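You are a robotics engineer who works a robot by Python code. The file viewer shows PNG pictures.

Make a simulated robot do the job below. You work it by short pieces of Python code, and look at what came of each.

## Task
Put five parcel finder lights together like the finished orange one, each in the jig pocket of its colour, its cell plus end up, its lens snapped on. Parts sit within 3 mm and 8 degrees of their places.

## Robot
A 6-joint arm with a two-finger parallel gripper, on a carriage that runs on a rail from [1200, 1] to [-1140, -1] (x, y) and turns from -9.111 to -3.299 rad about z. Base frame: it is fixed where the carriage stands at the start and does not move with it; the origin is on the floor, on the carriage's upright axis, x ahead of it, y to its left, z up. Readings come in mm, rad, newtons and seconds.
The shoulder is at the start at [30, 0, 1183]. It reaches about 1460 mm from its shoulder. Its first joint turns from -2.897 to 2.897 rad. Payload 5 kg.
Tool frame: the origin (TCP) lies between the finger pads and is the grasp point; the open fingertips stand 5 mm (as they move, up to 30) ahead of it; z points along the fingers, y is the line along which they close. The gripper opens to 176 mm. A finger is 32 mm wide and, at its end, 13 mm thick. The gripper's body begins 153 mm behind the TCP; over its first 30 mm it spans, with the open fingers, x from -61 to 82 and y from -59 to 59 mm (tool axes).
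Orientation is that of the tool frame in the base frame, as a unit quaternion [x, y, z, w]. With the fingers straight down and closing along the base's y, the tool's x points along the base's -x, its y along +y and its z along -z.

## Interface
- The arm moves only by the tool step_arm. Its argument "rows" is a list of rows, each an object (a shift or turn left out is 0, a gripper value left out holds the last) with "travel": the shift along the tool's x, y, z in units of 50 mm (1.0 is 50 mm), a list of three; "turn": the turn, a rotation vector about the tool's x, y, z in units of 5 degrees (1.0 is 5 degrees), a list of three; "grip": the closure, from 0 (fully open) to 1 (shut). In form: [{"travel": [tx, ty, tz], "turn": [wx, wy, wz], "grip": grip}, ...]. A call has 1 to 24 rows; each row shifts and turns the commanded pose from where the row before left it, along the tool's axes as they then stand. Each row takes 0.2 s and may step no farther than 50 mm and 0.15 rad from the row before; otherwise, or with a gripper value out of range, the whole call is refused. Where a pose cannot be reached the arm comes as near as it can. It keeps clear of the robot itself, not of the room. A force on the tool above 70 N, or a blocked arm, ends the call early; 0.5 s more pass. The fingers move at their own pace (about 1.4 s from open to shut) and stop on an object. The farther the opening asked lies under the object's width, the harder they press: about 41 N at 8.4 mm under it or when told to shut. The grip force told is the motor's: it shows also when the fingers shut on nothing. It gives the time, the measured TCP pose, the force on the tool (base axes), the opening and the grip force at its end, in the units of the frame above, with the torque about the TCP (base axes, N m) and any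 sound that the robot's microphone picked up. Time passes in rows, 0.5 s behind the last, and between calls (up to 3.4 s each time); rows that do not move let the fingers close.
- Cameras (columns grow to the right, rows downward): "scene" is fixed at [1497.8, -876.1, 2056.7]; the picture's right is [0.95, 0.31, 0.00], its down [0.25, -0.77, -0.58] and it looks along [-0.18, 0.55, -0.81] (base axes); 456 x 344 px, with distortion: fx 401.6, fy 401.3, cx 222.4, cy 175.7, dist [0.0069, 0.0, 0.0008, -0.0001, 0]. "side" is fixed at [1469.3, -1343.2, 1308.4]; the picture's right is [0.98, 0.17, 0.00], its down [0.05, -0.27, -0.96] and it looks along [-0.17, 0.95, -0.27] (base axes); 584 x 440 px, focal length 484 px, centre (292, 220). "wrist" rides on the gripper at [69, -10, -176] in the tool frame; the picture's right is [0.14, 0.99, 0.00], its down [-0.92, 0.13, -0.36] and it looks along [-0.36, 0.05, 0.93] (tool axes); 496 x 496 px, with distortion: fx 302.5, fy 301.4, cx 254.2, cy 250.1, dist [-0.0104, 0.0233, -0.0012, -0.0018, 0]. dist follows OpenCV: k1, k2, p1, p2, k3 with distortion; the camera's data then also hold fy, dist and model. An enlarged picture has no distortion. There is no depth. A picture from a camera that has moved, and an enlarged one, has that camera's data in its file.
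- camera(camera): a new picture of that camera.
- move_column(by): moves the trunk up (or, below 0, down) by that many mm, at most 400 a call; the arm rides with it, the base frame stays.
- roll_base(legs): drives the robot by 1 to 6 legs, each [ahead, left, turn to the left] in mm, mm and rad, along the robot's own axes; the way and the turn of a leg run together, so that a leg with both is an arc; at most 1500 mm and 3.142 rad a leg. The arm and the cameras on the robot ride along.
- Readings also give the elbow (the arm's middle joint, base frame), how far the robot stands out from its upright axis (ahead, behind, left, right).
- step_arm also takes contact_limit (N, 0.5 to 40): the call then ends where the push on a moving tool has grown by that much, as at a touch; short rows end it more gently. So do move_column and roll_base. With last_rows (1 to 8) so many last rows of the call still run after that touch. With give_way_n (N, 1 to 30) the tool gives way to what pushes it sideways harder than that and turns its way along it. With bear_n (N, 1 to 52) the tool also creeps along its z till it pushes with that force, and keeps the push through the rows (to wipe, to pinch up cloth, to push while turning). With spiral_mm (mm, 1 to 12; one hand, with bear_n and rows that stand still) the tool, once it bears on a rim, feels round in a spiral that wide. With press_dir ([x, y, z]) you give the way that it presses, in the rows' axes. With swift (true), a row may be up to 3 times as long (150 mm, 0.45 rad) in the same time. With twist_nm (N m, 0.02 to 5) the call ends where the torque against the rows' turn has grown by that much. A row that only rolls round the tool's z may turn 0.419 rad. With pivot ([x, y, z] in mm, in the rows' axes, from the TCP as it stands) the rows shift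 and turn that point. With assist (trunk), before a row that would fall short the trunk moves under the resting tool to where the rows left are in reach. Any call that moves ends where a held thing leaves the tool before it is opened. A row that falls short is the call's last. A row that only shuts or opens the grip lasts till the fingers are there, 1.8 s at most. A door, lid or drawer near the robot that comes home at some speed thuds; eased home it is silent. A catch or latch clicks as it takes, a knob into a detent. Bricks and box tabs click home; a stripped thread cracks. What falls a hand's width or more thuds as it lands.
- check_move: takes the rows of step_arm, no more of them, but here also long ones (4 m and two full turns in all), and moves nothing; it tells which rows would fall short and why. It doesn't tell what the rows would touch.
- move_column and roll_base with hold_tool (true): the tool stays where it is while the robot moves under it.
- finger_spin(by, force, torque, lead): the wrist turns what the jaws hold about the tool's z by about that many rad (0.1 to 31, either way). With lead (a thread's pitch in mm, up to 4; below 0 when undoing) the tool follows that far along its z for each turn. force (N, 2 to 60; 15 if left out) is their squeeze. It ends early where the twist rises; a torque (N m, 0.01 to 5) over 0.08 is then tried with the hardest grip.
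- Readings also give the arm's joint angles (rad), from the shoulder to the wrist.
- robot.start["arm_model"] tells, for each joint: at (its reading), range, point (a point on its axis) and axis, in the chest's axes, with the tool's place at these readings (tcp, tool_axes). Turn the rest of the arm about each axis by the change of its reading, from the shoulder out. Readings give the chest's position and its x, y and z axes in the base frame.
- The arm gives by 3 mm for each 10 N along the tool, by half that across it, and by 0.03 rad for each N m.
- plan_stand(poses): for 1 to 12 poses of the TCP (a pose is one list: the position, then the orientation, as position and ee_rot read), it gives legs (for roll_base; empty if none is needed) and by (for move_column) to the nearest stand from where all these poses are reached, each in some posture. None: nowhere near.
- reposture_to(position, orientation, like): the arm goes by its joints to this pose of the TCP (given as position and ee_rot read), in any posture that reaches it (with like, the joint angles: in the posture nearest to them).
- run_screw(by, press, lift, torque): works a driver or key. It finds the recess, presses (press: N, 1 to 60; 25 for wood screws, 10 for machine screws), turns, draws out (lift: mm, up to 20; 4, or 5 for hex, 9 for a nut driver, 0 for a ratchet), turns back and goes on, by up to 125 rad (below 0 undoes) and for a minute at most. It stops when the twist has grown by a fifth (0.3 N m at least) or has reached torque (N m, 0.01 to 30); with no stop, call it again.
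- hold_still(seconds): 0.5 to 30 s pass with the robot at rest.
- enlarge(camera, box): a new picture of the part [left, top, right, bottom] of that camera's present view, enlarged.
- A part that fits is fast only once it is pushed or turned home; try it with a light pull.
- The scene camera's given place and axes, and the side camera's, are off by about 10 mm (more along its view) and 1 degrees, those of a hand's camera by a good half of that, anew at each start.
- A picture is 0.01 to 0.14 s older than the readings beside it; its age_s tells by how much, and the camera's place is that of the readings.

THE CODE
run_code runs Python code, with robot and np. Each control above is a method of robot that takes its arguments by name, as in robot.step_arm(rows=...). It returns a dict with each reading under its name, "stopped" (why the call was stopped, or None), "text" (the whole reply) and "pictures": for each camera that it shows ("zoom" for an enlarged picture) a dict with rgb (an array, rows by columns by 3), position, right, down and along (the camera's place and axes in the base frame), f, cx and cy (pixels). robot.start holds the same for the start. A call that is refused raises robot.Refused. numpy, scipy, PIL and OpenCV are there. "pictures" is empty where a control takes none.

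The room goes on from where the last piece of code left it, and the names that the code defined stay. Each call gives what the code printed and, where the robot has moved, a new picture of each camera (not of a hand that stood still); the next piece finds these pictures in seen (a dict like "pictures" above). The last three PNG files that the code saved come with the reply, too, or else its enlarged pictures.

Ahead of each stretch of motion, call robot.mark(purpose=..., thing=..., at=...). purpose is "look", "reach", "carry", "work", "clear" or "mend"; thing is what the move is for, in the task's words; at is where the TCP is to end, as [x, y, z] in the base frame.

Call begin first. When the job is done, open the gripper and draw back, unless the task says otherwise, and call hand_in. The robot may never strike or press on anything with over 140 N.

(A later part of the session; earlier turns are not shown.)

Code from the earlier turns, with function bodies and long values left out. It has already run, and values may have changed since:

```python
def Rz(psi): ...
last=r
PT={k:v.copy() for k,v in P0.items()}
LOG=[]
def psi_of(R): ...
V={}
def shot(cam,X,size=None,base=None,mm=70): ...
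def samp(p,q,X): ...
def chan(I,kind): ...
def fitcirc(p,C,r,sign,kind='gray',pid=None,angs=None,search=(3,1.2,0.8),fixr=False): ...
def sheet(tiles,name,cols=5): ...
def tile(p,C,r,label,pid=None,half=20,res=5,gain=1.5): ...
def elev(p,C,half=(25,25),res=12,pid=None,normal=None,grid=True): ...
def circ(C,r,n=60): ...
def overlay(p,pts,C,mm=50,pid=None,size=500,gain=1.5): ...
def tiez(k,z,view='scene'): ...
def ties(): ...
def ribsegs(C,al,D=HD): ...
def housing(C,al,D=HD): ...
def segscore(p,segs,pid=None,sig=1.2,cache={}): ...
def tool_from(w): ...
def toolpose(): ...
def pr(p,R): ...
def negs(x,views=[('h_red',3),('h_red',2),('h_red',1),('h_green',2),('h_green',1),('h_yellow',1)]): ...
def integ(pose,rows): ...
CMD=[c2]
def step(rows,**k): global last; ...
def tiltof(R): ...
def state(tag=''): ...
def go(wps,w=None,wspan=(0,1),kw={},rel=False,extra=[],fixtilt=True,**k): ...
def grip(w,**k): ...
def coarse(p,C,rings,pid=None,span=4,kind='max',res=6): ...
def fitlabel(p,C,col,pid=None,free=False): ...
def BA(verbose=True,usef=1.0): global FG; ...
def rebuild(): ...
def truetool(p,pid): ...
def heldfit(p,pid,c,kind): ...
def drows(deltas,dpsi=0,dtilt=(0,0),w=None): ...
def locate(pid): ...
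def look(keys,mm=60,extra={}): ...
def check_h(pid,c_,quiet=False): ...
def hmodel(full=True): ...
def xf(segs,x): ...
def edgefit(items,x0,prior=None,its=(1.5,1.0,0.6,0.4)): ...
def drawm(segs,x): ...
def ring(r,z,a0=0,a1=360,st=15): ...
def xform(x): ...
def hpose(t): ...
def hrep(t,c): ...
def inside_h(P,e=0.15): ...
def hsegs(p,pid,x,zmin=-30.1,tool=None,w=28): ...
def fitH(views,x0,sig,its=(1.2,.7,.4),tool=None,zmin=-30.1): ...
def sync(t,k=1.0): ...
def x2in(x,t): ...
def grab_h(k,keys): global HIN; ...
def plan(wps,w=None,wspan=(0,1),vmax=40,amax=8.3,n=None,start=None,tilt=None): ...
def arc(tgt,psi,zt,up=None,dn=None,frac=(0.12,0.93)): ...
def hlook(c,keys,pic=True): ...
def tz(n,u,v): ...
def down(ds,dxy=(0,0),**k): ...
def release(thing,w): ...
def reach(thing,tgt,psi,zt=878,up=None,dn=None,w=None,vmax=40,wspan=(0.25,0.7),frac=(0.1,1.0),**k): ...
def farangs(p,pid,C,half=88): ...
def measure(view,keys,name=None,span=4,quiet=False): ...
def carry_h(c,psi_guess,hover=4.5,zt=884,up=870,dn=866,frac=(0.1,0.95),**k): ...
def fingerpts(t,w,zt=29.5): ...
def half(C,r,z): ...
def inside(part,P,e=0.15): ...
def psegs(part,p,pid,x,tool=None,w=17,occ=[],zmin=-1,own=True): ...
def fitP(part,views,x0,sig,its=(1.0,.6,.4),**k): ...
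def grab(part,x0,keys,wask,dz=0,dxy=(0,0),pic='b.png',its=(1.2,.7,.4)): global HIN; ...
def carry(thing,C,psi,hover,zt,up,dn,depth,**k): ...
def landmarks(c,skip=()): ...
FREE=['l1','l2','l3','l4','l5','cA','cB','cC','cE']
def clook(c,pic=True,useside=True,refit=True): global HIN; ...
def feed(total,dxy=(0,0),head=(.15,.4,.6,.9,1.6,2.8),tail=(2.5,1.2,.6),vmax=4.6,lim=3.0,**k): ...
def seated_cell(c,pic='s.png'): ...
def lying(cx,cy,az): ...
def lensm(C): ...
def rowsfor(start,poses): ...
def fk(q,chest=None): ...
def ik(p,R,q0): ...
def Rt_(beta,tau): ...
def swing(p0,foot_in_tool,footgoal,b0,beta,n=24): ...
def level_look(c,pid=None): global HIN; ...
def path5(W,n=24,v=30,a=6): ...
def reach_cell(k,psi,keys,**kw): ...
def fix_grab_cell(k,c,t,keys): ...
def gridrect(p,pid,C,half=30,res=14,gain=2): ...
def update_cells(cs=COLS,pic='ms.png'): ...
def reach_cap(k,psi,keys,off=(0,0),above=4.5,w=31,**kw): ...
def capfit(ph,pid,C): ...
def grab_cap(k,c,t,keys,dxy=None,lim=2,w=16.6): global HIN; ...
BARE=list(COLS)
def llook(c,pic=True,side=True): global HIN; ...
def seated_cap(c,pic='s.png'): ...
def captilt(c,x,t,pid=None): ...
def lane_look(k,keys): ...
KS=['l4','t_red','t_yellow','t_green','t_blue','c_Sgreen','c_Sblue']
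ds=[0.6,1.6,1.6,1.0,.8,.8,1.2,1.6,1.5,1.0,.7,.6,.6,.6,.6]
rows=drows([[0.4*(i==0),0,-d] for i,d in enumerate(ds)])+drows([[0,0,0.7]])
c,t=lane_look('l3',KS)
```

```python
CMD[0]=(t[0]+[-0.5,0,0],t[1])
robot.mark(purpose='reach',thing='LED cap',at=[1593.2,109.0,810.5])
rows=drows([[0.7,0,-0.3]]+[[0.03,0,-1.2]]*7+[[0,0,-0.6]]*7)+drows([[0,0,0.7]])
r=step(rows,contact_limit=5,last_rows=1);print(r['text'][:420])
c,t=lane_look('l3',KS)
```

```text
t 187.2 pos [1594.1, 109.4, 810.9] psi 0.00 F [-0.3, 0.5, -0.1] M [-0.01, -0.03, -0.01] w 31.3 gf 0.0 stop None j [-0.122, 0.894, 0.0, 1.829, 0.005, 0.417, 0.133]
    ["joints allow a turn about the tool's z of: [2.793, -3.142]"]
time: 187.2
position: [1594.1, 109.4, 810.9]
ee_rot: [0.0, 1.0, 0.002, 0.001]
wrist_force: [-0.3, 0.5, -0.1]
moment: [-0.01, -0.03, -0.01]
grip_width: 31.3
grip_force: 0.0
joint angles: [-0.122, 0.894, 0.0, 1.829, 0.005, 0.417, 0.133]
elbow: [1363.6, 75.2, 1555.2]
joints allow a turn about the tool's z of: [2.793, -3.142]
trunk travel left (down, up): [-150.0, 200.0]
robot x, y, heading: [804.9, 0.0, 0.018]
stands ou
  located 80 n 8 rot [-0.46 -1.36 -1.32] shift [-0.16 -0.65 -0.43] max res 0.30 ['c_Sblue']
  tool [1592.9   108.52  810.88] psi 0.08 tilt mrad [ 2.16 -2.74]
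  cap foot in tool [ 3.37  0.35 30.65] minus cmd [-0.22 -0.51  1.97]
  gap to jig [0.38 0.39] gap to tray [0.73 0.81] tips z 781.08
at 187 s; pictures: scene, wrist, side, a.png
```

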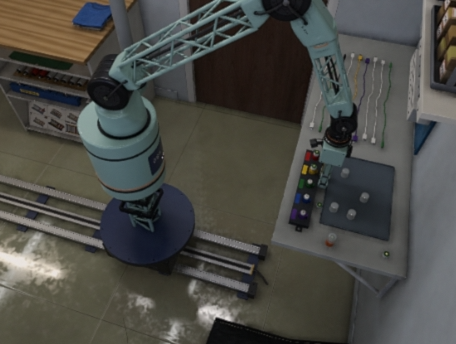

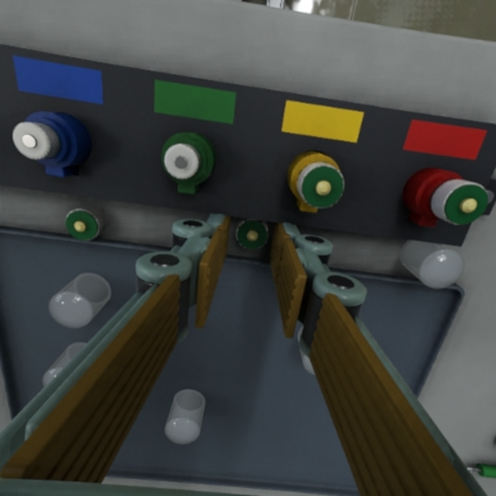

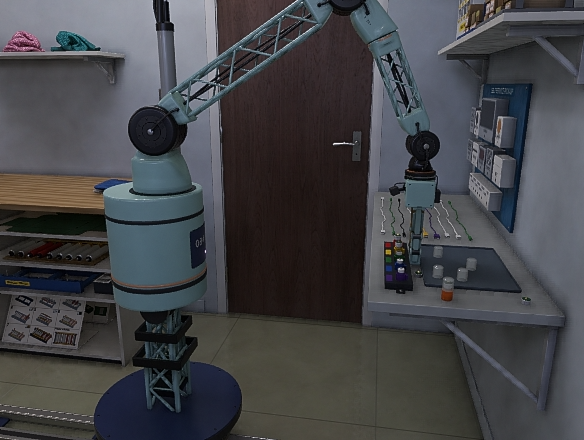

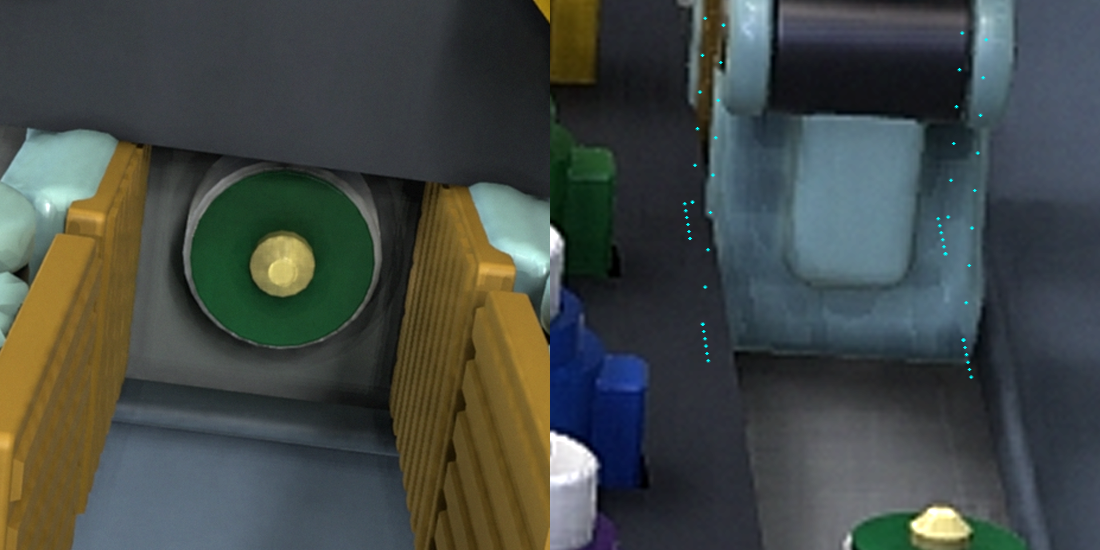

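```python
CMD[0]=t
grip(16.6);pid=look(KS);ph=V[pid,'hand'];t=truetool(ph,pid);pr(*t)
C=t[0]+t[1].apply([c[0],-0.08,c[2]-10.8]);o=capfit(ph,pid,C);ci=t[1].inv().apply(o[0]-t[0])
HIN=(ci+t[1].inv().apply([0,0,-10.8]),t[1].inv());print('  held: foot in tool',HIN[0],'r %.2f inl %.2f'%(o[1],o[3]))
sheet([overlay(ph,[circ(o[0],10.15,36),circ(o[0]-[0,0,10.8],11,36)],o[0],45,pid,size=500,gain=2)],'b.png',1)
```

```text
t 187.7 pos [1594.1, 109.4, 810.8] psi 0.00 F [1.0, -0.1, 0.4] M [0.0, 0.01, -0.03] w 21.9 gf 20.5 stop None j [-0.122, 0.894, 0.0, 1.829, 0.005, 0.417, 0.133]
    ['mean force: [0.27, 0.28, 0.32]', "joints allow a turn about the tool's z of: [2.793, -3.142]"]
  located 81 n 7 rot [-0.39 -1.54 -1.36] shift [-0.19 -0.67 -0.47] max res 0.28 ['c_Sblue']
  tool [1593.01  108.51  810.75] psi 0.07 tilt mrad [ 2.19 -2.95]
  held: foot in tool [ 3.36 -0.08 30.65] r 10.16 inl 0.93
at 188 s; pictures: scene, wrist, side, b.png
```

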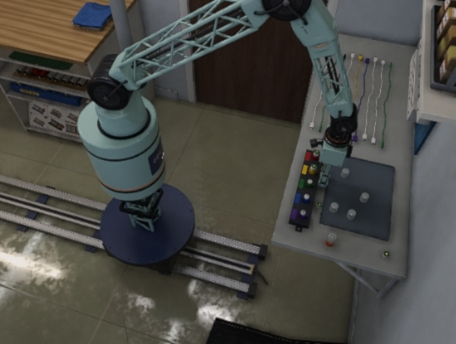

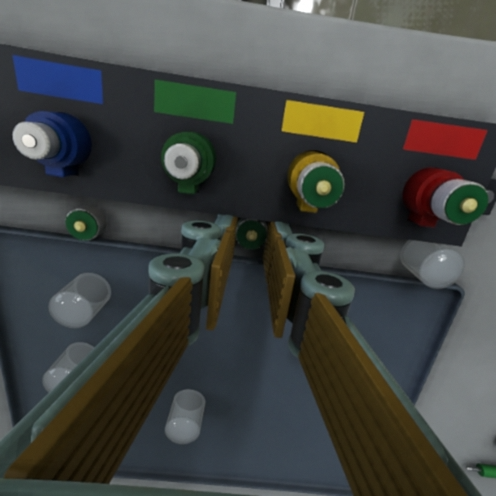

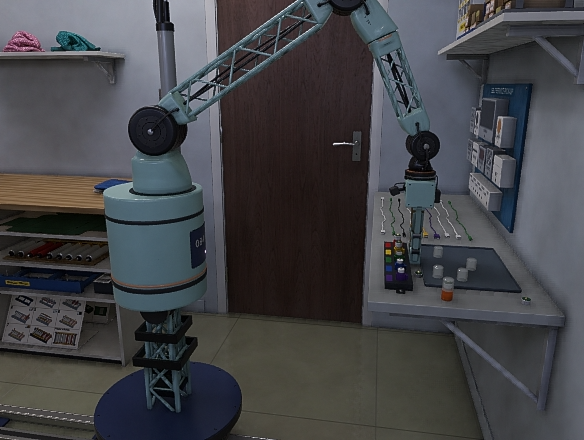

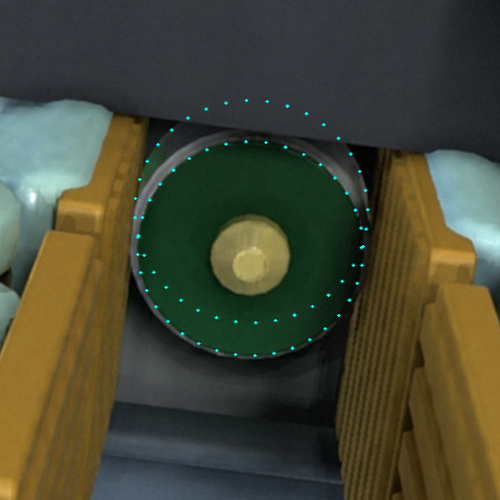

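```python
def carry_lane(thing,C,psi,hover,zs,zt,dn,depth,vmax=24):
    tgt=np.array(C)+[0,0,hover]-Rz(psi).apply(HIN[0]);p=CMD[0][0];ps=psi_of(CMD[0][1])
    robot.mark(purpose='carry',thing=thing,at=[float(tgt[0]),float(tgt[1]),float(tgt[2]-hover-depth)])
    d=tgt-p
    wps=[[p[0]+0.15,p[1],zs,ps],[p[0]+d[0]*0.12,p[1]+d[1]*0.12,zt-12,ps+(psi-ps)*.1],[p[0]+d[0]*.55,p[1]+d[1]*.55,zt,ps+(psi-ps)*.55],[tgt[0]-d[0]*.03,tgt[1]-d[1]*.03,dn,ps+(psi-ps)*.97],[*tgt,psi]]
    return go(wps,vmax=vmax)
carry_lane('LED cap for the green light',PT['oc_Sgreen'],0,5,836,876,870,4.5)
foot,x,t=llook('green')
```

```text
t 189.9 pos [1548.0, 66.8, 861.6] psi 0.23 F [-0.5, -0.4, 0.0] M [-0.02, 0.0, 0.01] w 21.9 gf 19.9 stop None j [-0.075, 0.789, 0.0, 1.946, 0.0, 0.41, 0.089]
    ["joints allow a turn about the tool's z of: [2.793, -3.142]"]
   rest [1548.62   66.19  862.19] psi 0.19 tilt [0.29 5.93] | minus cmd [ 1.22 -0.88 -0.14] [0.3  5.93 3.35]
   err [ 1.22 -0.88 -0.14] 0.19 9 rows
  located 82 n 7 rot [-1.34 -1.03 -1.77] shift [-0.44  0.43 -1.09] max res 0.24 ['c_Spurple']
  tool [1548.38   66.26  861.16] psi 0.09 tilt mrad [-1.04  4.9 ]
  minus cmd [ 0.98 -0.8  -1.17]
  with side view [-0.63 -0.02  1.7 ] inl 0.76 n 0
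  foot [ 0.85 -0.8   3.84] slip [0.02 0.03 0.  ] r 10.15 inl 0.92
at 190 s; pictures: scene, wrist, side, a.png
```

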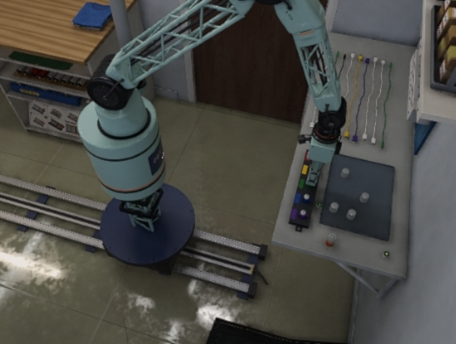

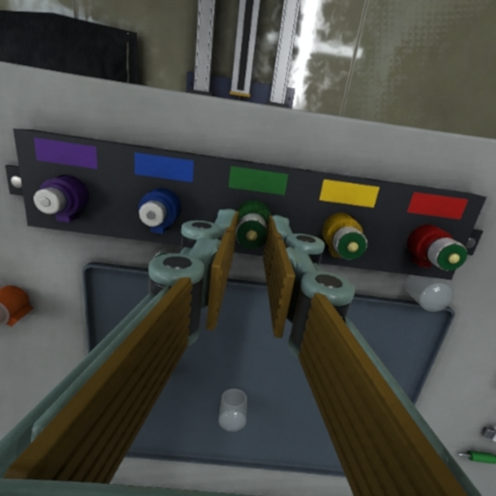

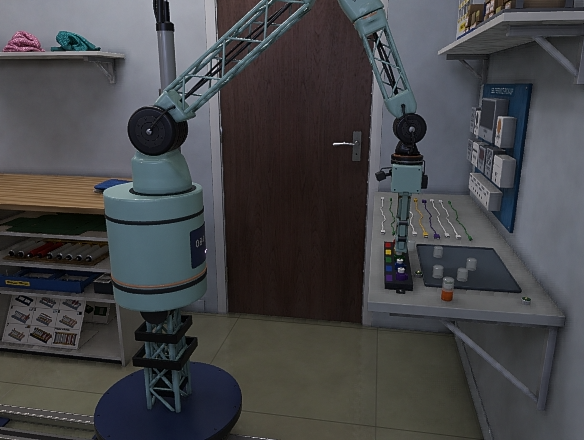

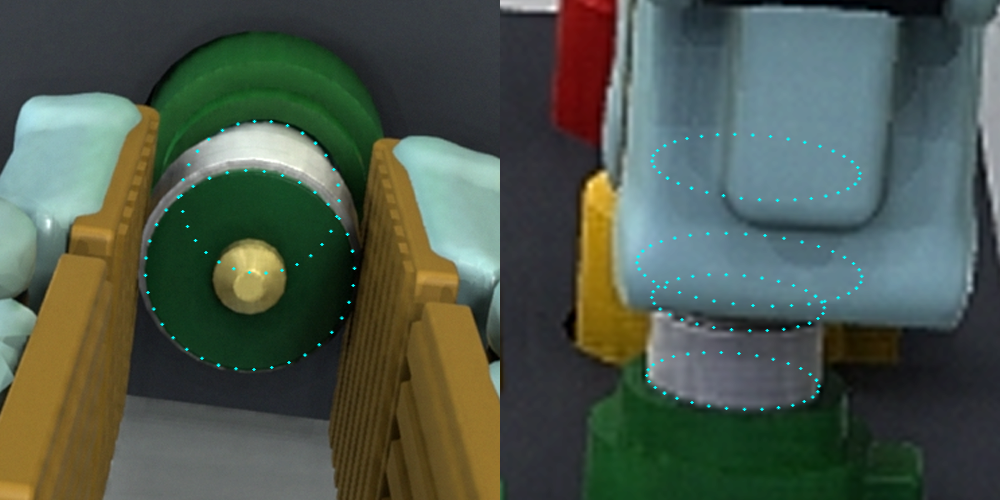

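```python
r=down([0.3,0.6,0.9,1.2,1.5,1.5,1.2,1.0,0.8,0.6,0.6,0.5,0.5],(-0.45,0.45),contact_limit=3)
foot,x,t=llook('green',side=False)
```

```text
t 192.7 pos [1547.1, 67.9, 854.0] psi 0.11 F [-0.1, -0.1, 0.0] M [0.03, 0.0, 0.0] w 21.9 gf 20.0 stop stopped in row 12: the force on the tool changed by as much as was asked; the commanded pose now lies on the row's line, as far along as the tool got j [-0.077, 0.799, 0.0, 1.948, 0.0, 0.398, 0.091]
    ["joints allow a turn about the tool's z of: [2.793, -3.142]", "stopped in row 12: the force on the tool changed by as much as was asked; the commanded pose now lies on the row's line, as far along as the tool got"]
  located 83 n 7 rot [-0.55 -1.5  -2.62] shift [ 0.03 -0.99  0.38] max res 0.19 []
  tool [1547.31   67.67  853.67] psi 0.07 tilt mrad [-1.9   2.79]
  minus cmd [0.36 0.16 2.53]
  foot [-0.17  0.59 -3.66] slip [-0.02  0.    0.  ] r 10.17 inl 0.97
at 193 s; pictures: scene, wrist, side, a.png
```

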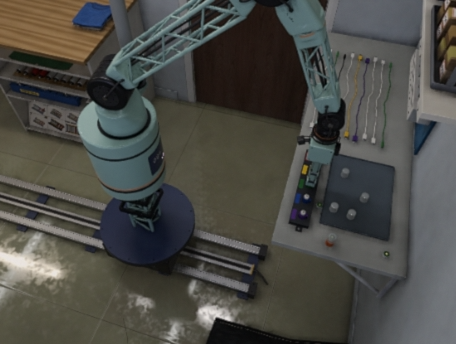

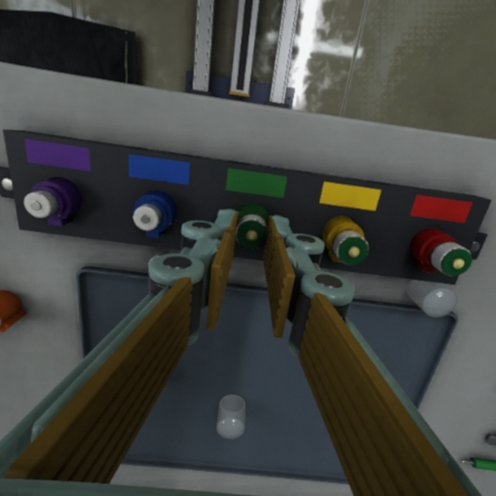

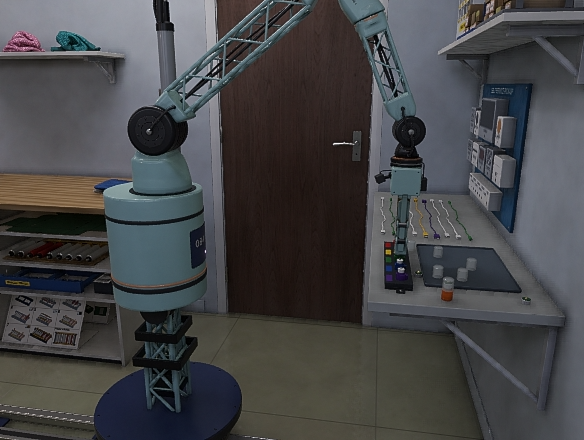

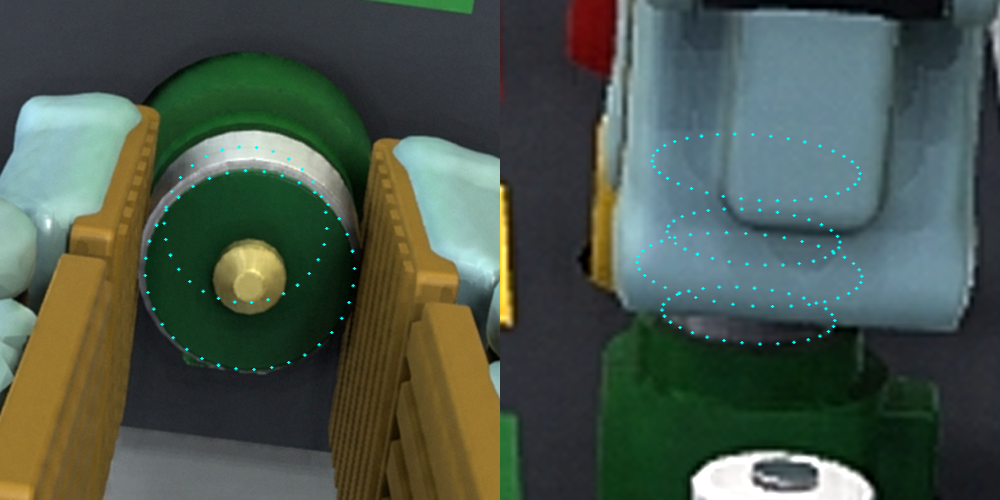

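```python
CMD[0]=t
release('LED cap for the green light',31)
BARE.remove('green')
pid=look(landmarks('green')+['c_Sblue','c_Spurple']);t=truetool(V[pid,'hand'],pid);pr(*t)
o=capfit(V[pid,'hand'],pid,PT['oc_Sgreen']+[0,0.5,6.3]);print(o[0]-PT['oc_Sgreen'],o[1],o[3])
sheet([overlay(V[pid,'hand'],[circ(o[0],10.15,36)],o[0],50,pid,size=500,gain=2)],'b.png',1)
print(PT['ol4'],PT['ol5'],KS)
```

```text
t 193.4 pos [1547.0, 68.3, 854.0] psi 0.11 F [-0.4, -0.7, -0.5] M [-0.01, -0.01, -0.01] w 31.5 gf 0.0 stop None j [-0.077, 0.799, 0.0, 1.948, 0.0, 0.398, 0.091]
    ['mean force: [-0.13, 0.05, -0.01]', "joints allow a turn about the tool's z of: [2.793, -3.142]"]
  located 84 n 7 rot [-0.65 -1.36 -2.72] shift [ 0.04 -0.89  0.48] max res 0.20 []
  tool [1547.22   68.06  853.67] psi 0.08 tilt mrad [-1.96  2.82]
[0.24 0.55 6.3 ] 10.21889943044617 1.0
[1598.79   -4.01  791.02] [1853.83 -135.05  791.01] ['l4', 't_red', 't_yellow', 't_green', 't_blue', 'c_Sgreen', 'c_Sblue']
at 193 s; pictures: scene, wrist, side, b.png
```

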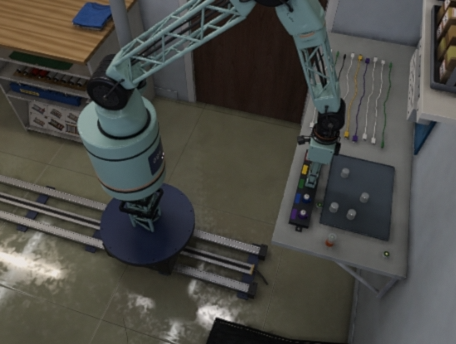

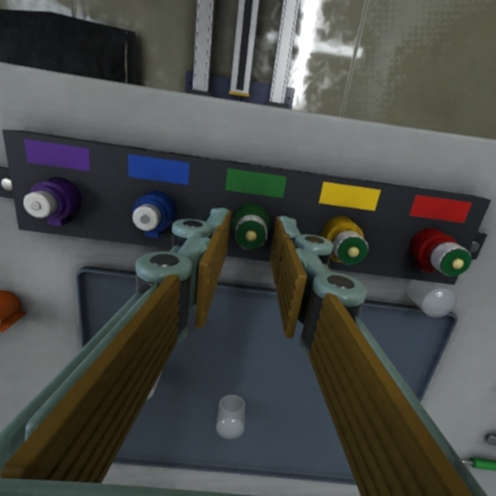

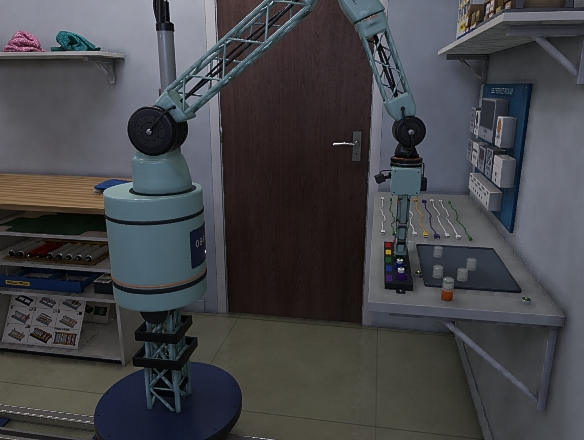

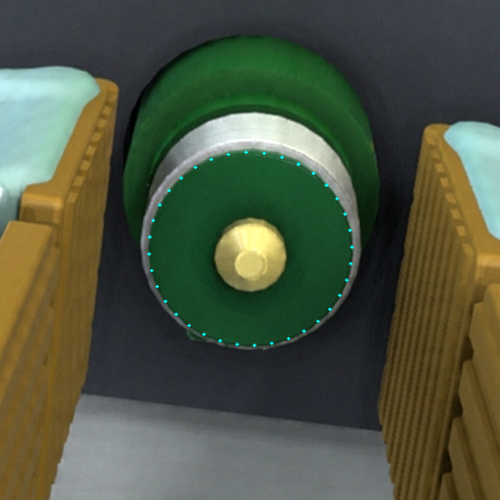

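```python
KS=['t_yellow','t_green','t_blue','t_purple','c_Sblue','c_Spurple']
reach('LED cap',[1593.3,-4.0,831.0],0,zt=882,up=875,dn=850,vmax=26,w=31)
c,t=lane_look('l4',KS)
```

```text
t 195.7 pos [1593.3, -3.9, 831.7] psi -0.34 F [-0.8, 0.4, -0.1] M [-0.06, 0.05, 0.01] w 31.5 gf 0.0 stop None j [0.023, 0.862, 0.0, 1.843, -0.002, 0.438, 0.0]
    ["joints allow a turn about the tool's z of: [2.967, -2.967]"]
   rest [1594.52   -3.19  830.02] psi -0.33 tilt [-0.48  2.5 ] | minus cmd [ 1.22  0.81 -0.98] [-0.49  2.5  -5.78]
   err [ 1.22  0.81 -0.98] -0.33 9 rows
  located 85 n 7 rot [-1.29 -0.61 -1.53] shift [-0.87 -0.54  0.99] max res 0.23 ['c_Spurple']
  tool [1593.76   -4.05  831.04] psi -0.42 tilt mrad [-1.77  1.89]
  cap foot in tool [-5.12  0.17 50.81] minus cmd [ 0.46 -0.05  0.04]
  gap to jig [0.68 1.19] gap to tray [ 0.25 -0.16] tips z 801.24
at 196 s; pictures: scene, wrist, side, a.png
```

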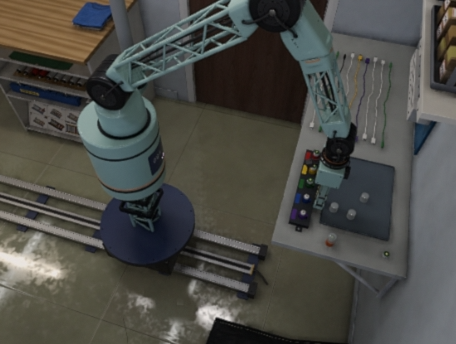

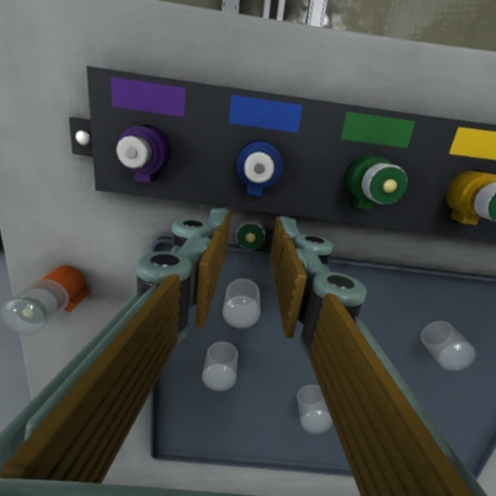

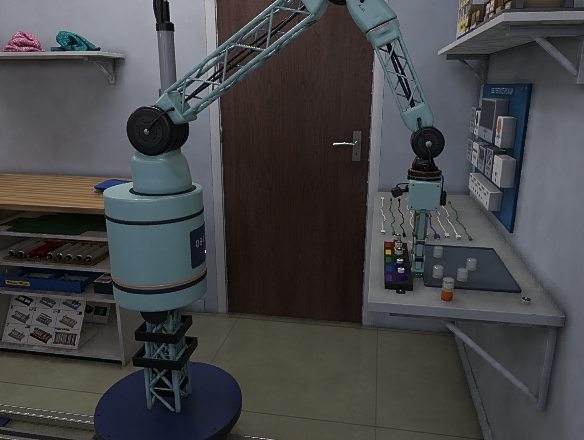

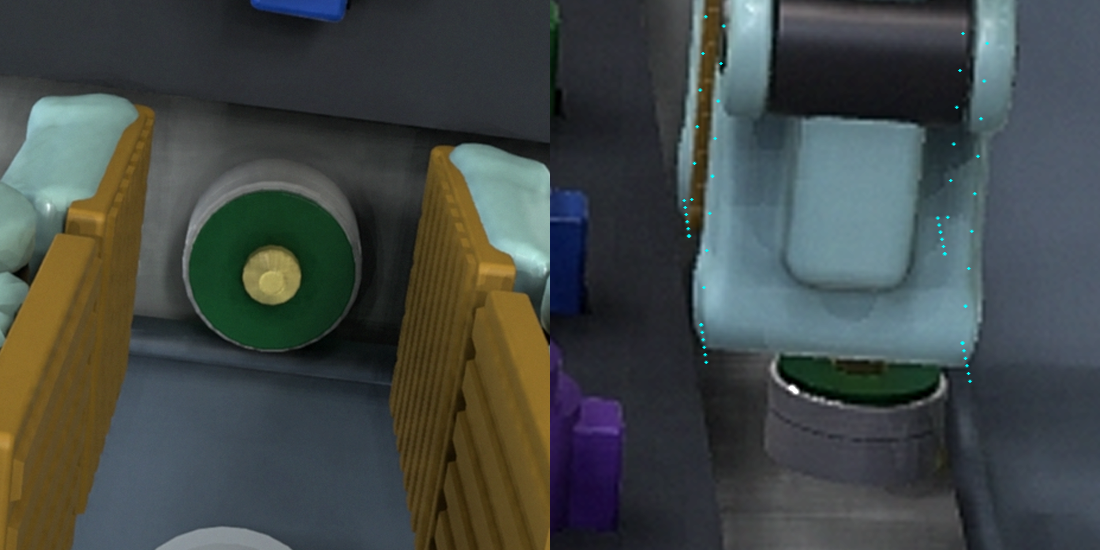

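```python
robot.mark(purpose='reach',thing='LED cap',at=[1593.3,-4.0,810.5])
ds=[0.4,0.8,1.4,2.2,2.4,2.0,1.4,1.2,1.2,1.4,1.6,1.6,1.2,0.8,0.6,0.6,0.5,0.5]
rows=drows([[-0.1*(i==0),0,-d] for i,d in enumerate(ds)],dpsi=0.25)+drows([[0,0,0.7]])
r=step(rows,contact_limit=4,last_rows=1);print(r['text'][:120],[k for k in r if 'touch' in k])
c,t=lane_look('l4',KS)
```

```text
t 199.6 pos [1593.1, -4.9, 809.4] psi -0.00 F [-0.2, 0.2, -1.2] M [-0.01, 0.01, 0.02] w 31.5 gf 0.1 stop None j [0.023, 0.89, 0.0, 1.843, -0.002, 0.408, -0.009]
    ["joints allow a turn about the tool's z of: [2.967, -2.967]"]
time: 199.6
position: [1593.1, -4.9, 809.4]
ee_rot: [0.0, 1.0, 0.0, -0.001]
wrist_force: [-0.2, 0.2, -1.2]
moment: [-0.0 []
  located 86 n 6 rot [ 0.41 -0.82 -1.74] shift [-1.25 -0.45 -0.43] max res 0.12 []
  tool [1593.02   -4.09  809.58] psi 0.07 tilt mrad [-0.17  1.16]
  cap foot in tool [-5.8   0.07 29.35] minus cmd [-0.18 -0.09 -0.32]
  gap to jig [0.21 0.23] gap to tray [0.73 0.8 ] tips z 779.78
at 200 s; pictures: scene, wrist, side, a.png
```

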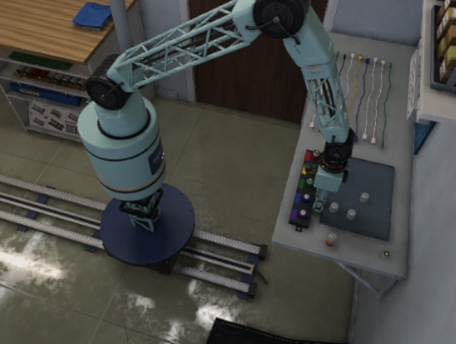

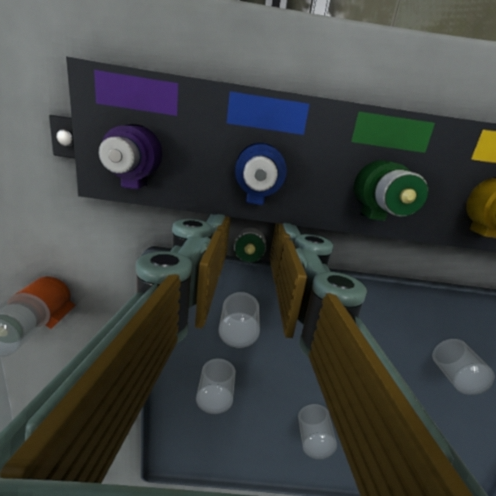

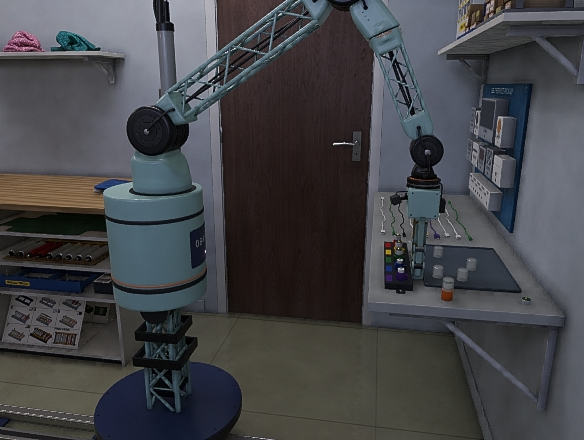

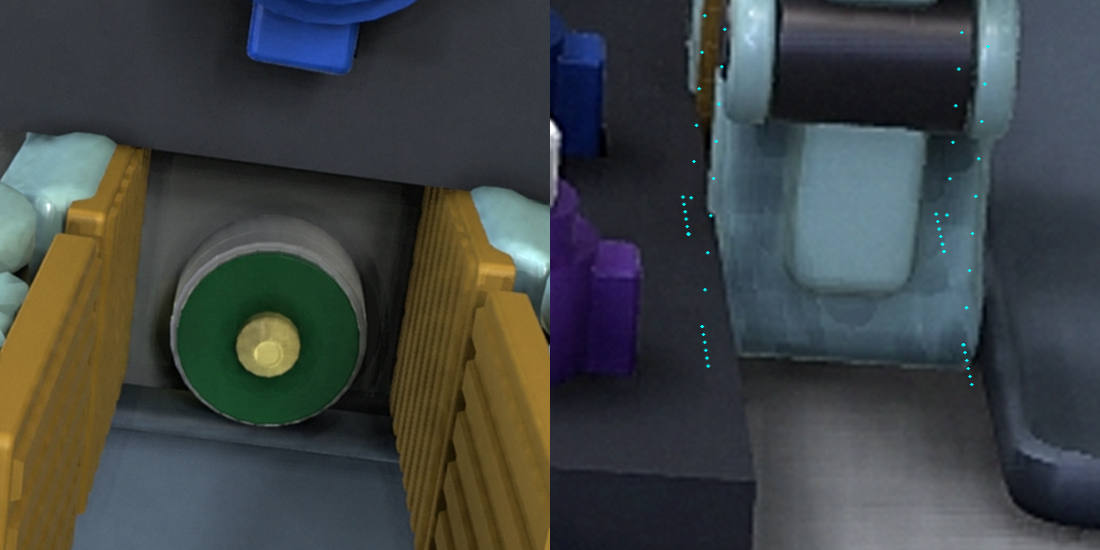

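```python
def close_cap(c,KS):
    global HIN
    grip(16.6);pid=look(KS);ph=V[pid,'hand'];t=truetool(ph,pid);pr(*t)
    C=t[0]+t[1].apply([c[0],-0.08,c[2]-10.8]);o=capfit(ph,pid,C);ci=t[1].inv().apply(o[0]-t[0])
    HIN=(ci+t[1].inv().apply([0,0,-10.8]),t[1].inv());print('  held: foot in tool',HIN[0],'r %.2f inl %.2f'%(o[1],o[3]))
    sheet([overlay(ph,[circ(o[0],10.15,36),circ(o[0]-[0,0,10.8],11,36)],o[0],45,pid,size=500,gain=2)],'b.png',1);return t,o
CMD[0]=(t[0]+[0.15,0,0.3],t[1])
t,o=close_cap(c+[0,0,0.4],KS)
assert o[3]>0.8 and abs(last['grip_width']-21.9)<0.6
FREE.remove('l4')
carry_lane('LED cap for the blue light',PT['oc_Sblue'],0,5,836,875,869,4.5)
foot,x,t=llook('blue',side=False)
```

```text
t 200.4 pos [1593.1, -4.9, 809.4] psi -0.00 F [0.2, 0.3, 0.8] M [0.03, -0.01, -0.01] w 21.6 gf 19.0 stop None j [0.023, 0.89, 0.0, 1.843, -0.002, 0.408, -0.009]
    ['mean force: [0.23, -0.19, -0.12]', "joints allow a turn about the tool's z of: [2.967, -2.967]"]
  located 87 n 5 rot [ 0.39 -0.73 -1.87] shift [-1.19 -0.52 -0.42] max res 0.13 []
  tool [1593.01   -4.08  809.61] psi 0.06 tilt mrad [-0.23  1.03]
  held: foot in tool [-5.73 -0.01 29.75] r 10.18 inl 0.94
t 202.6 pos [1537.9, -4.0, 861.2] psi -0.00 F [0.2, -1.0, 0.2] M [0.0, 0.0, -0.01] w 21.6 gf 19.2 stop None j [0.024, 0.778, 0.0, 1.979, -0.002, 0.386, -0.009]
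    ["joints allow a turn about the tool's z of: [2.967, -2.967]"]
   rest [1536.89   -3.68  861.85] psi 0.03 tilt [-0.65  3.43] | minus cmd [-2.05  1.76  0.42] [-0.65  3.43  0.51]
   err [-2.05  1.76  0.42] 0.03 9 rows
  located 88 n 5 rot [-1.1  -0.98  0.66] shift [ 1.31 -0.67 -0.62] max res 0.12 []
  tool [1538.37   -4.49  861.29] psi 0.07 tilt mrad [-1.75  2.45]
  minus cmd [-0.57  0.95 -0.14]
  foot [-0.68  0.9   4.85] slip [-0.04  0.    0.  ] r 10.20 inl 0.89
at 203 s; pictures: scene, wrist, side, b.png, a.png
```

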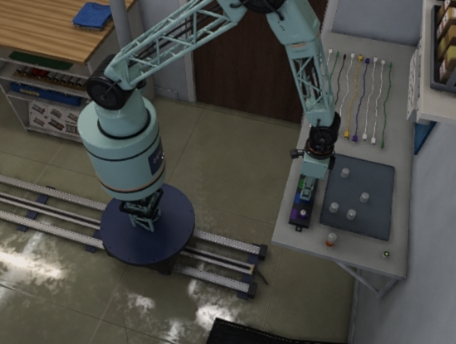

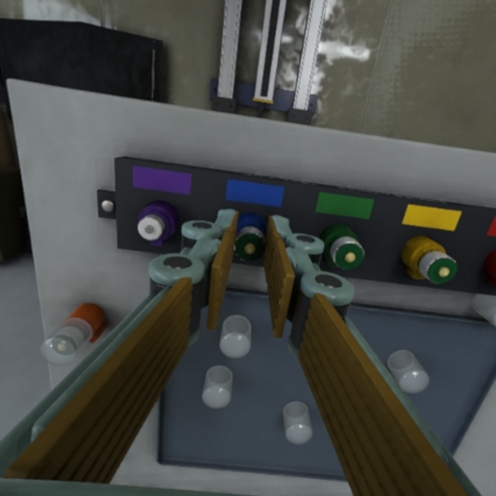

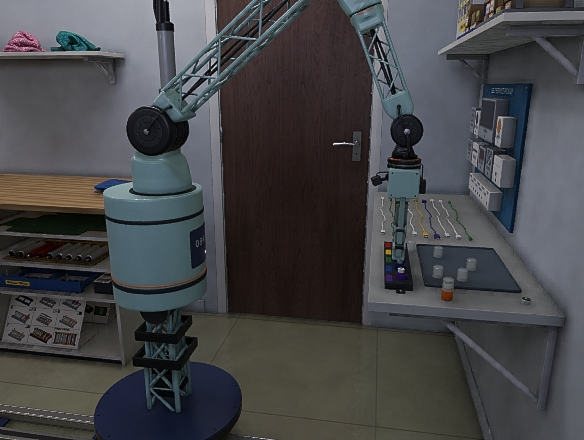

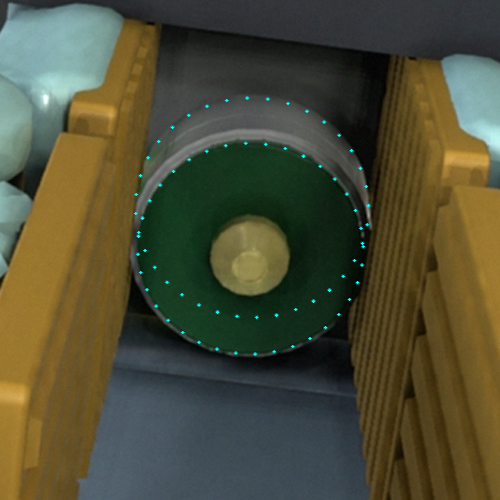

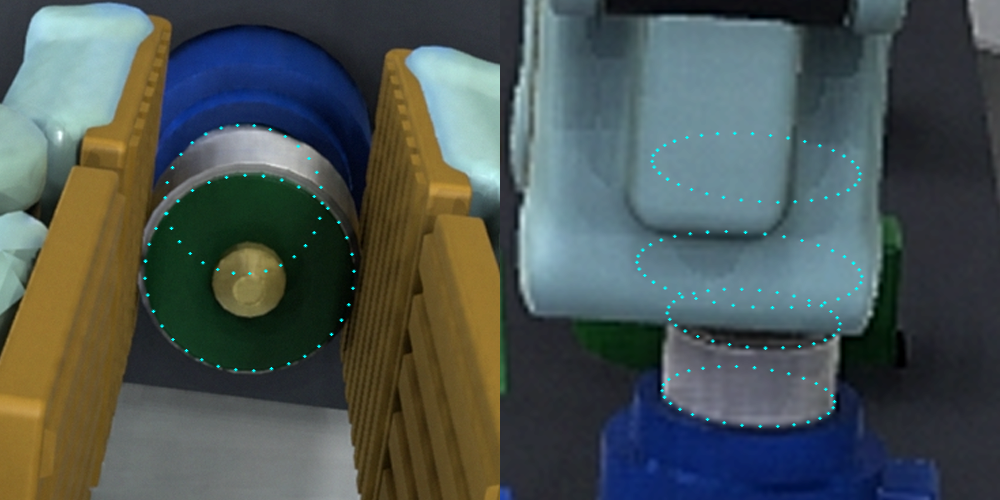

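```python
r=down([0.3,0.6,1.0,1.4,1.6,1.6,1.4,1.1,0.9,0.7,0.6,0.5,0.5],(0.3,-0.2),contact_limit=3)
foot,x,t=llook('blue',side=False)
```

```text
t 205.1 pos [1538.3, -5.2, 853.3] psi -0.00 F [0.0, -0.8, -0.5] M [0.02, 0.03, 0.05] w 21.6 gf 19.2 stop stopped in row 10: the force on the tool changed by as much as was asked; the commanded pose now lies on the row's line, as far along as the tool got j [0.024, 0.792, 0.0, 1.976, -0.002, 0.375, -0.009]
    ["joints allow a turn about the tool's z of: [2.967, -2.967]", "stopped in row 10: the force on the tool changed by as much as was asked; the commanded pose now lies on the row's line, as far along as the tool got"]
  located 89 n 5 rot [-0.42  0.03  0.55] shift [-0.38  0.29  0.83] max res 0.16 []
  tool [1539.3    -4.75  852.53] psi 0.08 tilt mrad [-1.9   1.16]
  minus cmd [0.06 0.89 3.29]
  foot [ 0.3   0.63 -3.91] slip [ 0.01 -0.01  0.  ] r 10.19 inl 0.89
at 205 s; pictures: scene, wrist, side, a.png
```

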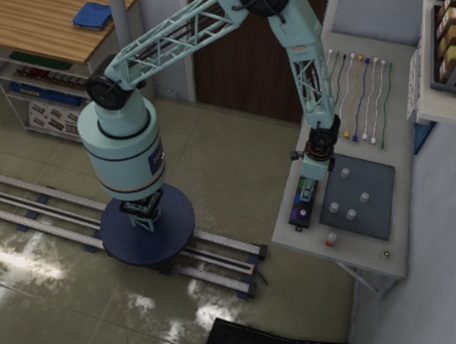

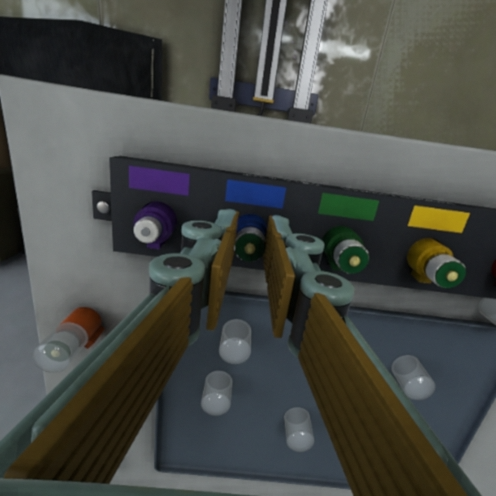

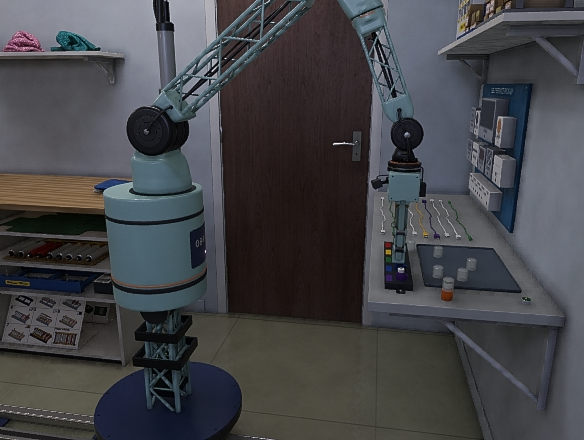

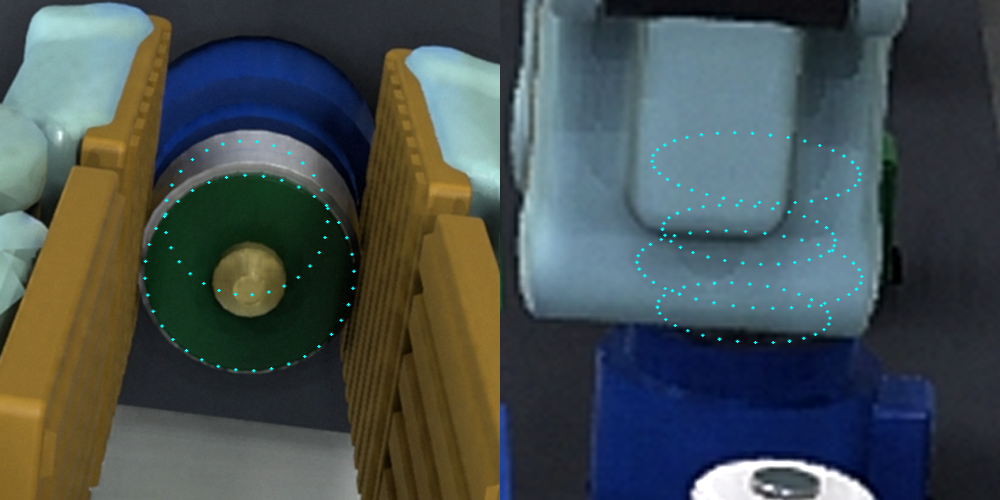

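```python
CMD[0]=t
release('LED cap for the blue light',31)
BARE.remove('blue')
pid=look(landmarks('blue')+['c_Spurple']);t=truetool(V[pid,'hand'],pid);pr(*t)
o=capfit(V[pid,'hand'],pid,PT['oc_Sblue']+[0,0.5,6.3]);print(o[0]-PT['oc_Sblue'],o[1],o[3])
for r in LOG:
    if r['position'][0]>1740: print(r['time'],r['position'],r['joint angles'],r['elbow'])
print(robot.start['arm_model'])
print({k:np.round(v,1).tolist() for k,v in PT.items() if k.startswith('o')})
```

```text
t 205.9 pos [1538.3, -5.2, 853.3] psi -0.00 F [0.0, -0.1, 0.7] M [-0.04, 0.02, 0.01] w 30.9 gf 0.7 stop None j [0.024, 0.792, 0.0, 1.976, -0.002, 0.375, -0.01]
    ['mean force: [0.01, -0.29, 0.08]', "joints allow a turn about the tool's z of: [2.967, -2.967]"]
  located 90 n 5 rot [-0.36 -0.06  0.49] shift [-0.48  0.35  0.86] max res 0.17 []
  tool [1539.32   -4.76  852.57] psi 0.07 tilt mrad [-1.73  1.08]
[0.66 0.6  6.3 ] 10.224230342440457 1.0
8.6 [1812.0, -112.2, 856.5] [0.131, 1.073, 0.0, 1.187, 0.0, 0.876, -0.164] [1422.4, -69.9, 1455.5]
9.8 [1813.6, -112.3, 821.8] [0.131, 1.112, 0.0, 1.175, 0.002, 0.853, -0.119] [1431.2, -68.5, 1428.9]
10.5 [1813.7, -112.2, 821.6] [0.131, 1.112, 0.0, 1.175, 0.002, 0.853, -0.119] [1431.2, -68.5, 1428.9]
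40.1 [1809.0, 211.4, 829.8] [-0.197, 1.124, 0.0, 1.127, -0.003, 0.89, 0.548] [1424.4, 129.0, 1422.3]
40.8 [1809.0, 211.4, 829.8] [-0.197, 1.124, 0.0, 1.127, -0.003, 0.89, 0.548] [1424.4, 129.0, 1422.3]
53.4 [1814.7, -57.2, 827.2] [0.079, 1.105, 0.0, 1.182, 0.005, 0.859, -2.342] [1431.5, -35.9, 1433.7]
54.1 [1815.7, -57.3, 827.2] [0.079, 1.105, 0.0, 1.182, 0.005, 0.859, -2.334] [1432.3, -37.7, 1436.2]
92.2 [1836.8, 12.2, 842.0] [0.005, 1.119, 0.0, 1.11, 0.0, 0.915, 0.009] [1435.8, 9.6, 1427.6]
93.1 [1835.7, 12.8, 840.8] [0.003, 1.121, 0.0, 1.108, 0.0, 0.913, 0.01] [1435.8, 8.6, 1427.5]
99.9 [1790.9, -22.5, 838.7] [0.044, 1.056, 0.0, 1.279, 0.007, 0.808, -2.403] [1416.1, -14.6, 1465.1]
101.7 [1790.2, -23.9, 815.0] [0.044, 1.08, 0.0, 1.278, 0.007, 0.784, -2.402] [1425.9, -17.2, 1448.5]
103.7 [1789.3, -24.1, 813.4] [0.044, 1.08, 0.0, 1.279, 0.007, 0.78, -2.402] [1427.7, -16.9, 1449.1]
104.6 [1789.3, -24.1, 813.4] [0.044, 1.08, 0.0, 1.279, 0.007, 0.78, -2.402] [1427.7, -16.9, 1449.1]
{'at': [0.34453, 0.50702, 0.0, 2.07432, -0.00017, 0.5599, -0.34418], 'range': [[-2.86234, 2.86234], [-1.46608, 2.05949], [0.0, 0.0], [0.03491, 2.56563], [-2.86234, 2.86234], [-2.00713, 2.00713], [-3.00197, 3.00197]], 'point': [[30.0, 0.0, -178.0], [30.0, 0.0, 0.0], [119.1, -32.0, 170.4], [363.9, -119.8, 546.1], [475.1, -159.7, 442.4], [635.1, -217.1, 171.5], [635.1, -217.1, 101.5]], 'axis': [[0.0, 0.0, -1.0], [0.3378, 0.9412, 0.0], [0.0, 0.0, 0.0], [0.3378, 0.9412, 0.0], [0.5002, -0.1795, -0.8471], [0.3376, 0.9413, -0.0001], [0.0004, -0.0003, -1.0]], 'slides': [False, False, False, False, False, False, False], 'tcp': [635.2, -217.2, -161.5], 'tool_axes': [[-1.0, 0.0001, -0.0004], [0.0001, 1.0, -0.0003], [0.0004, -0.0003, -1.0]]}
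{'orangeLED': [1660.4, -147.9, 827.6], 'op_red': [1544.5, 210.9, 798.1], 'op_yellow': [1544.6, 138.9, 798.1], 'op_green': [1544.7, 66.9, 798.1], 'op_blue': [1544.8, -5.1, 798.1], 'op_purple': [1544.9, -77.1, 798.1], 'ocA': [1663.3, 328.4, 812.7], 'ocB': [1706.8, 161.1, 816.7], 'ocC': [1706.9, 97.0, 816.7], 'ocD': [1735.5, 30.1, 816.7], 'ocE': [1836.4, 14.3, 816.7], 'ol1': [1678.2, 291.1, 791.0], 'ol2': [1660.4, 232.1, 795.0], 'ol3': [1589.6, 108.9, 791.0], 'ol4': [1598.8, -4.0, 791.0], 'ol5': [1853.8, -135.1, 791.0], 'oh_blue': [1616.9, 315.3, 810.2], 'oh_purple': [1592.4, 181.0, 810.2], 'oh_yellow': [1809.4, 211.5, 814.2], 'oh_green': [1814.8, -58.6, 814.2], 'oh_red': [1811.8, -111.9, 810.2], 'ot_red': [1514.5, 210.8, 798.5], 'ot_yellow': [1514.6, 138.8, 798.5], 'ot_green': [1514.7, 66.9, 798.5], 'ot_blue': [1514.8, -5.1, 798.5], 'ot_purple': [1514.9, -77.1, 798.5], 'od1': [1589.5, 229.9, 809.9], 'od2': [1669.5, 170.1, 812.6], 'od3': [1650.9, -4.7, 813.3], 'od4': [1715.6, -16.2, 813.5], 'od5': [1754.8, 73.9, 813.3], 'oh_Sred': [1544.2, 210.4, 818.2], 'oh_Syellow': [1545.3, 138.6, 818.2], 'oh_Sgreen': [1544.7, 67.3, 818.2], 'oh_Sblue': [1545.5, -4.8, 818.2], 'oh_Spurple': [1545.2, -76.7, 818.2], 'oc_Sred': [1543.8, 211.8, 826.7], 'oc_Syellow': [1545.3, 138.5, 826.7], 'oc_Sgreen': [1544.0, 67.0, 826.7], 'oc_Sblue': [1544.7, -5.4, 826.7], 'oc_Spurple': [1545.5, -77.3, 826.7]}
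at 206 s; pictures: scene, wrist, side, 1126_zoom.png, 1127_zoom.png, 1128_zoom.png
```

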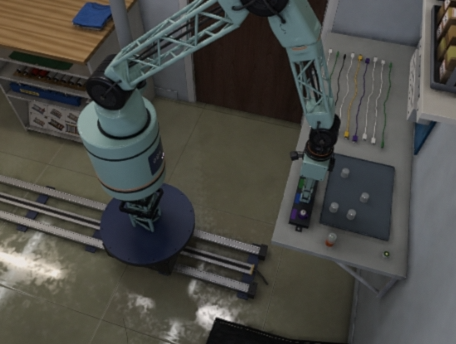

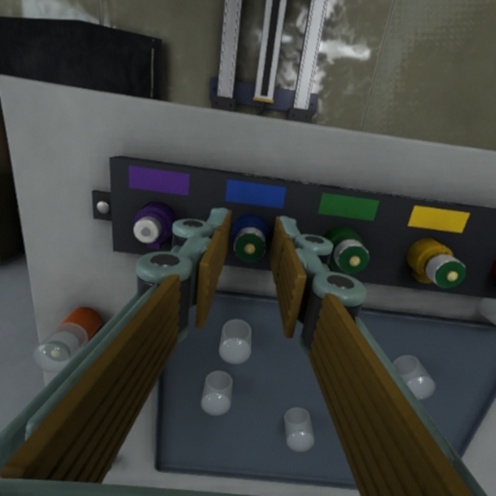

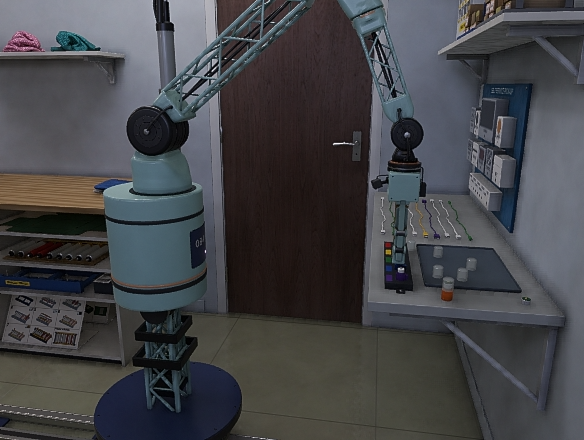

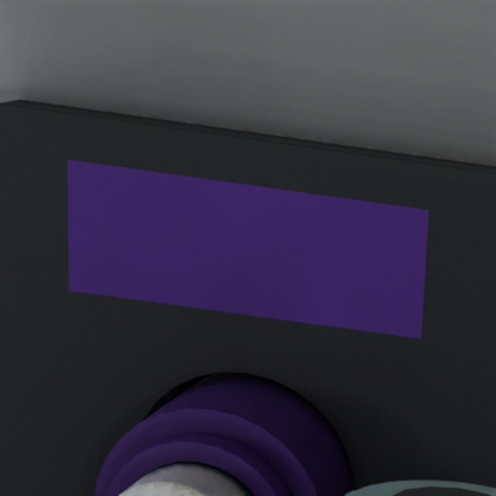

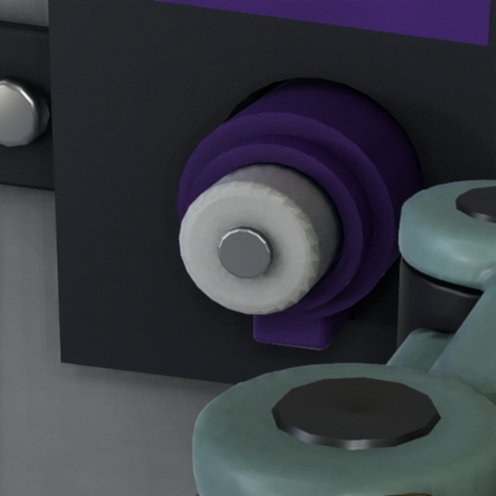

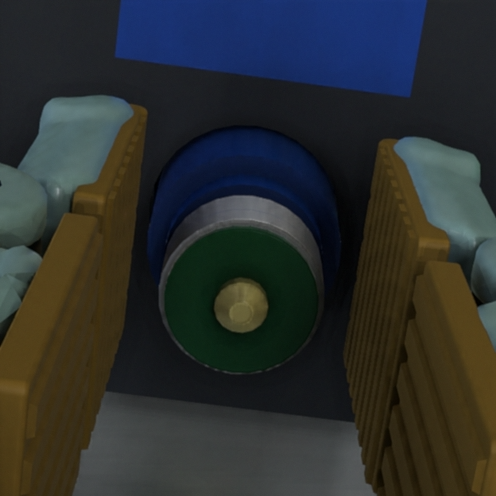

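```python
P=t[0]
sd=shot('side',P+[0,0,250],mm=330)
lines=[np.array([[P[0]+dx,P[1],P[2]+z] for z in range(120,420,6)]) for dx in (0,61,76)]
sheet([overlay(sd,lines,P+[0,0,250],320,size=900,gain=1.4)],'a.png',1)
```

```text
at 206 s; pictures: a.png
```

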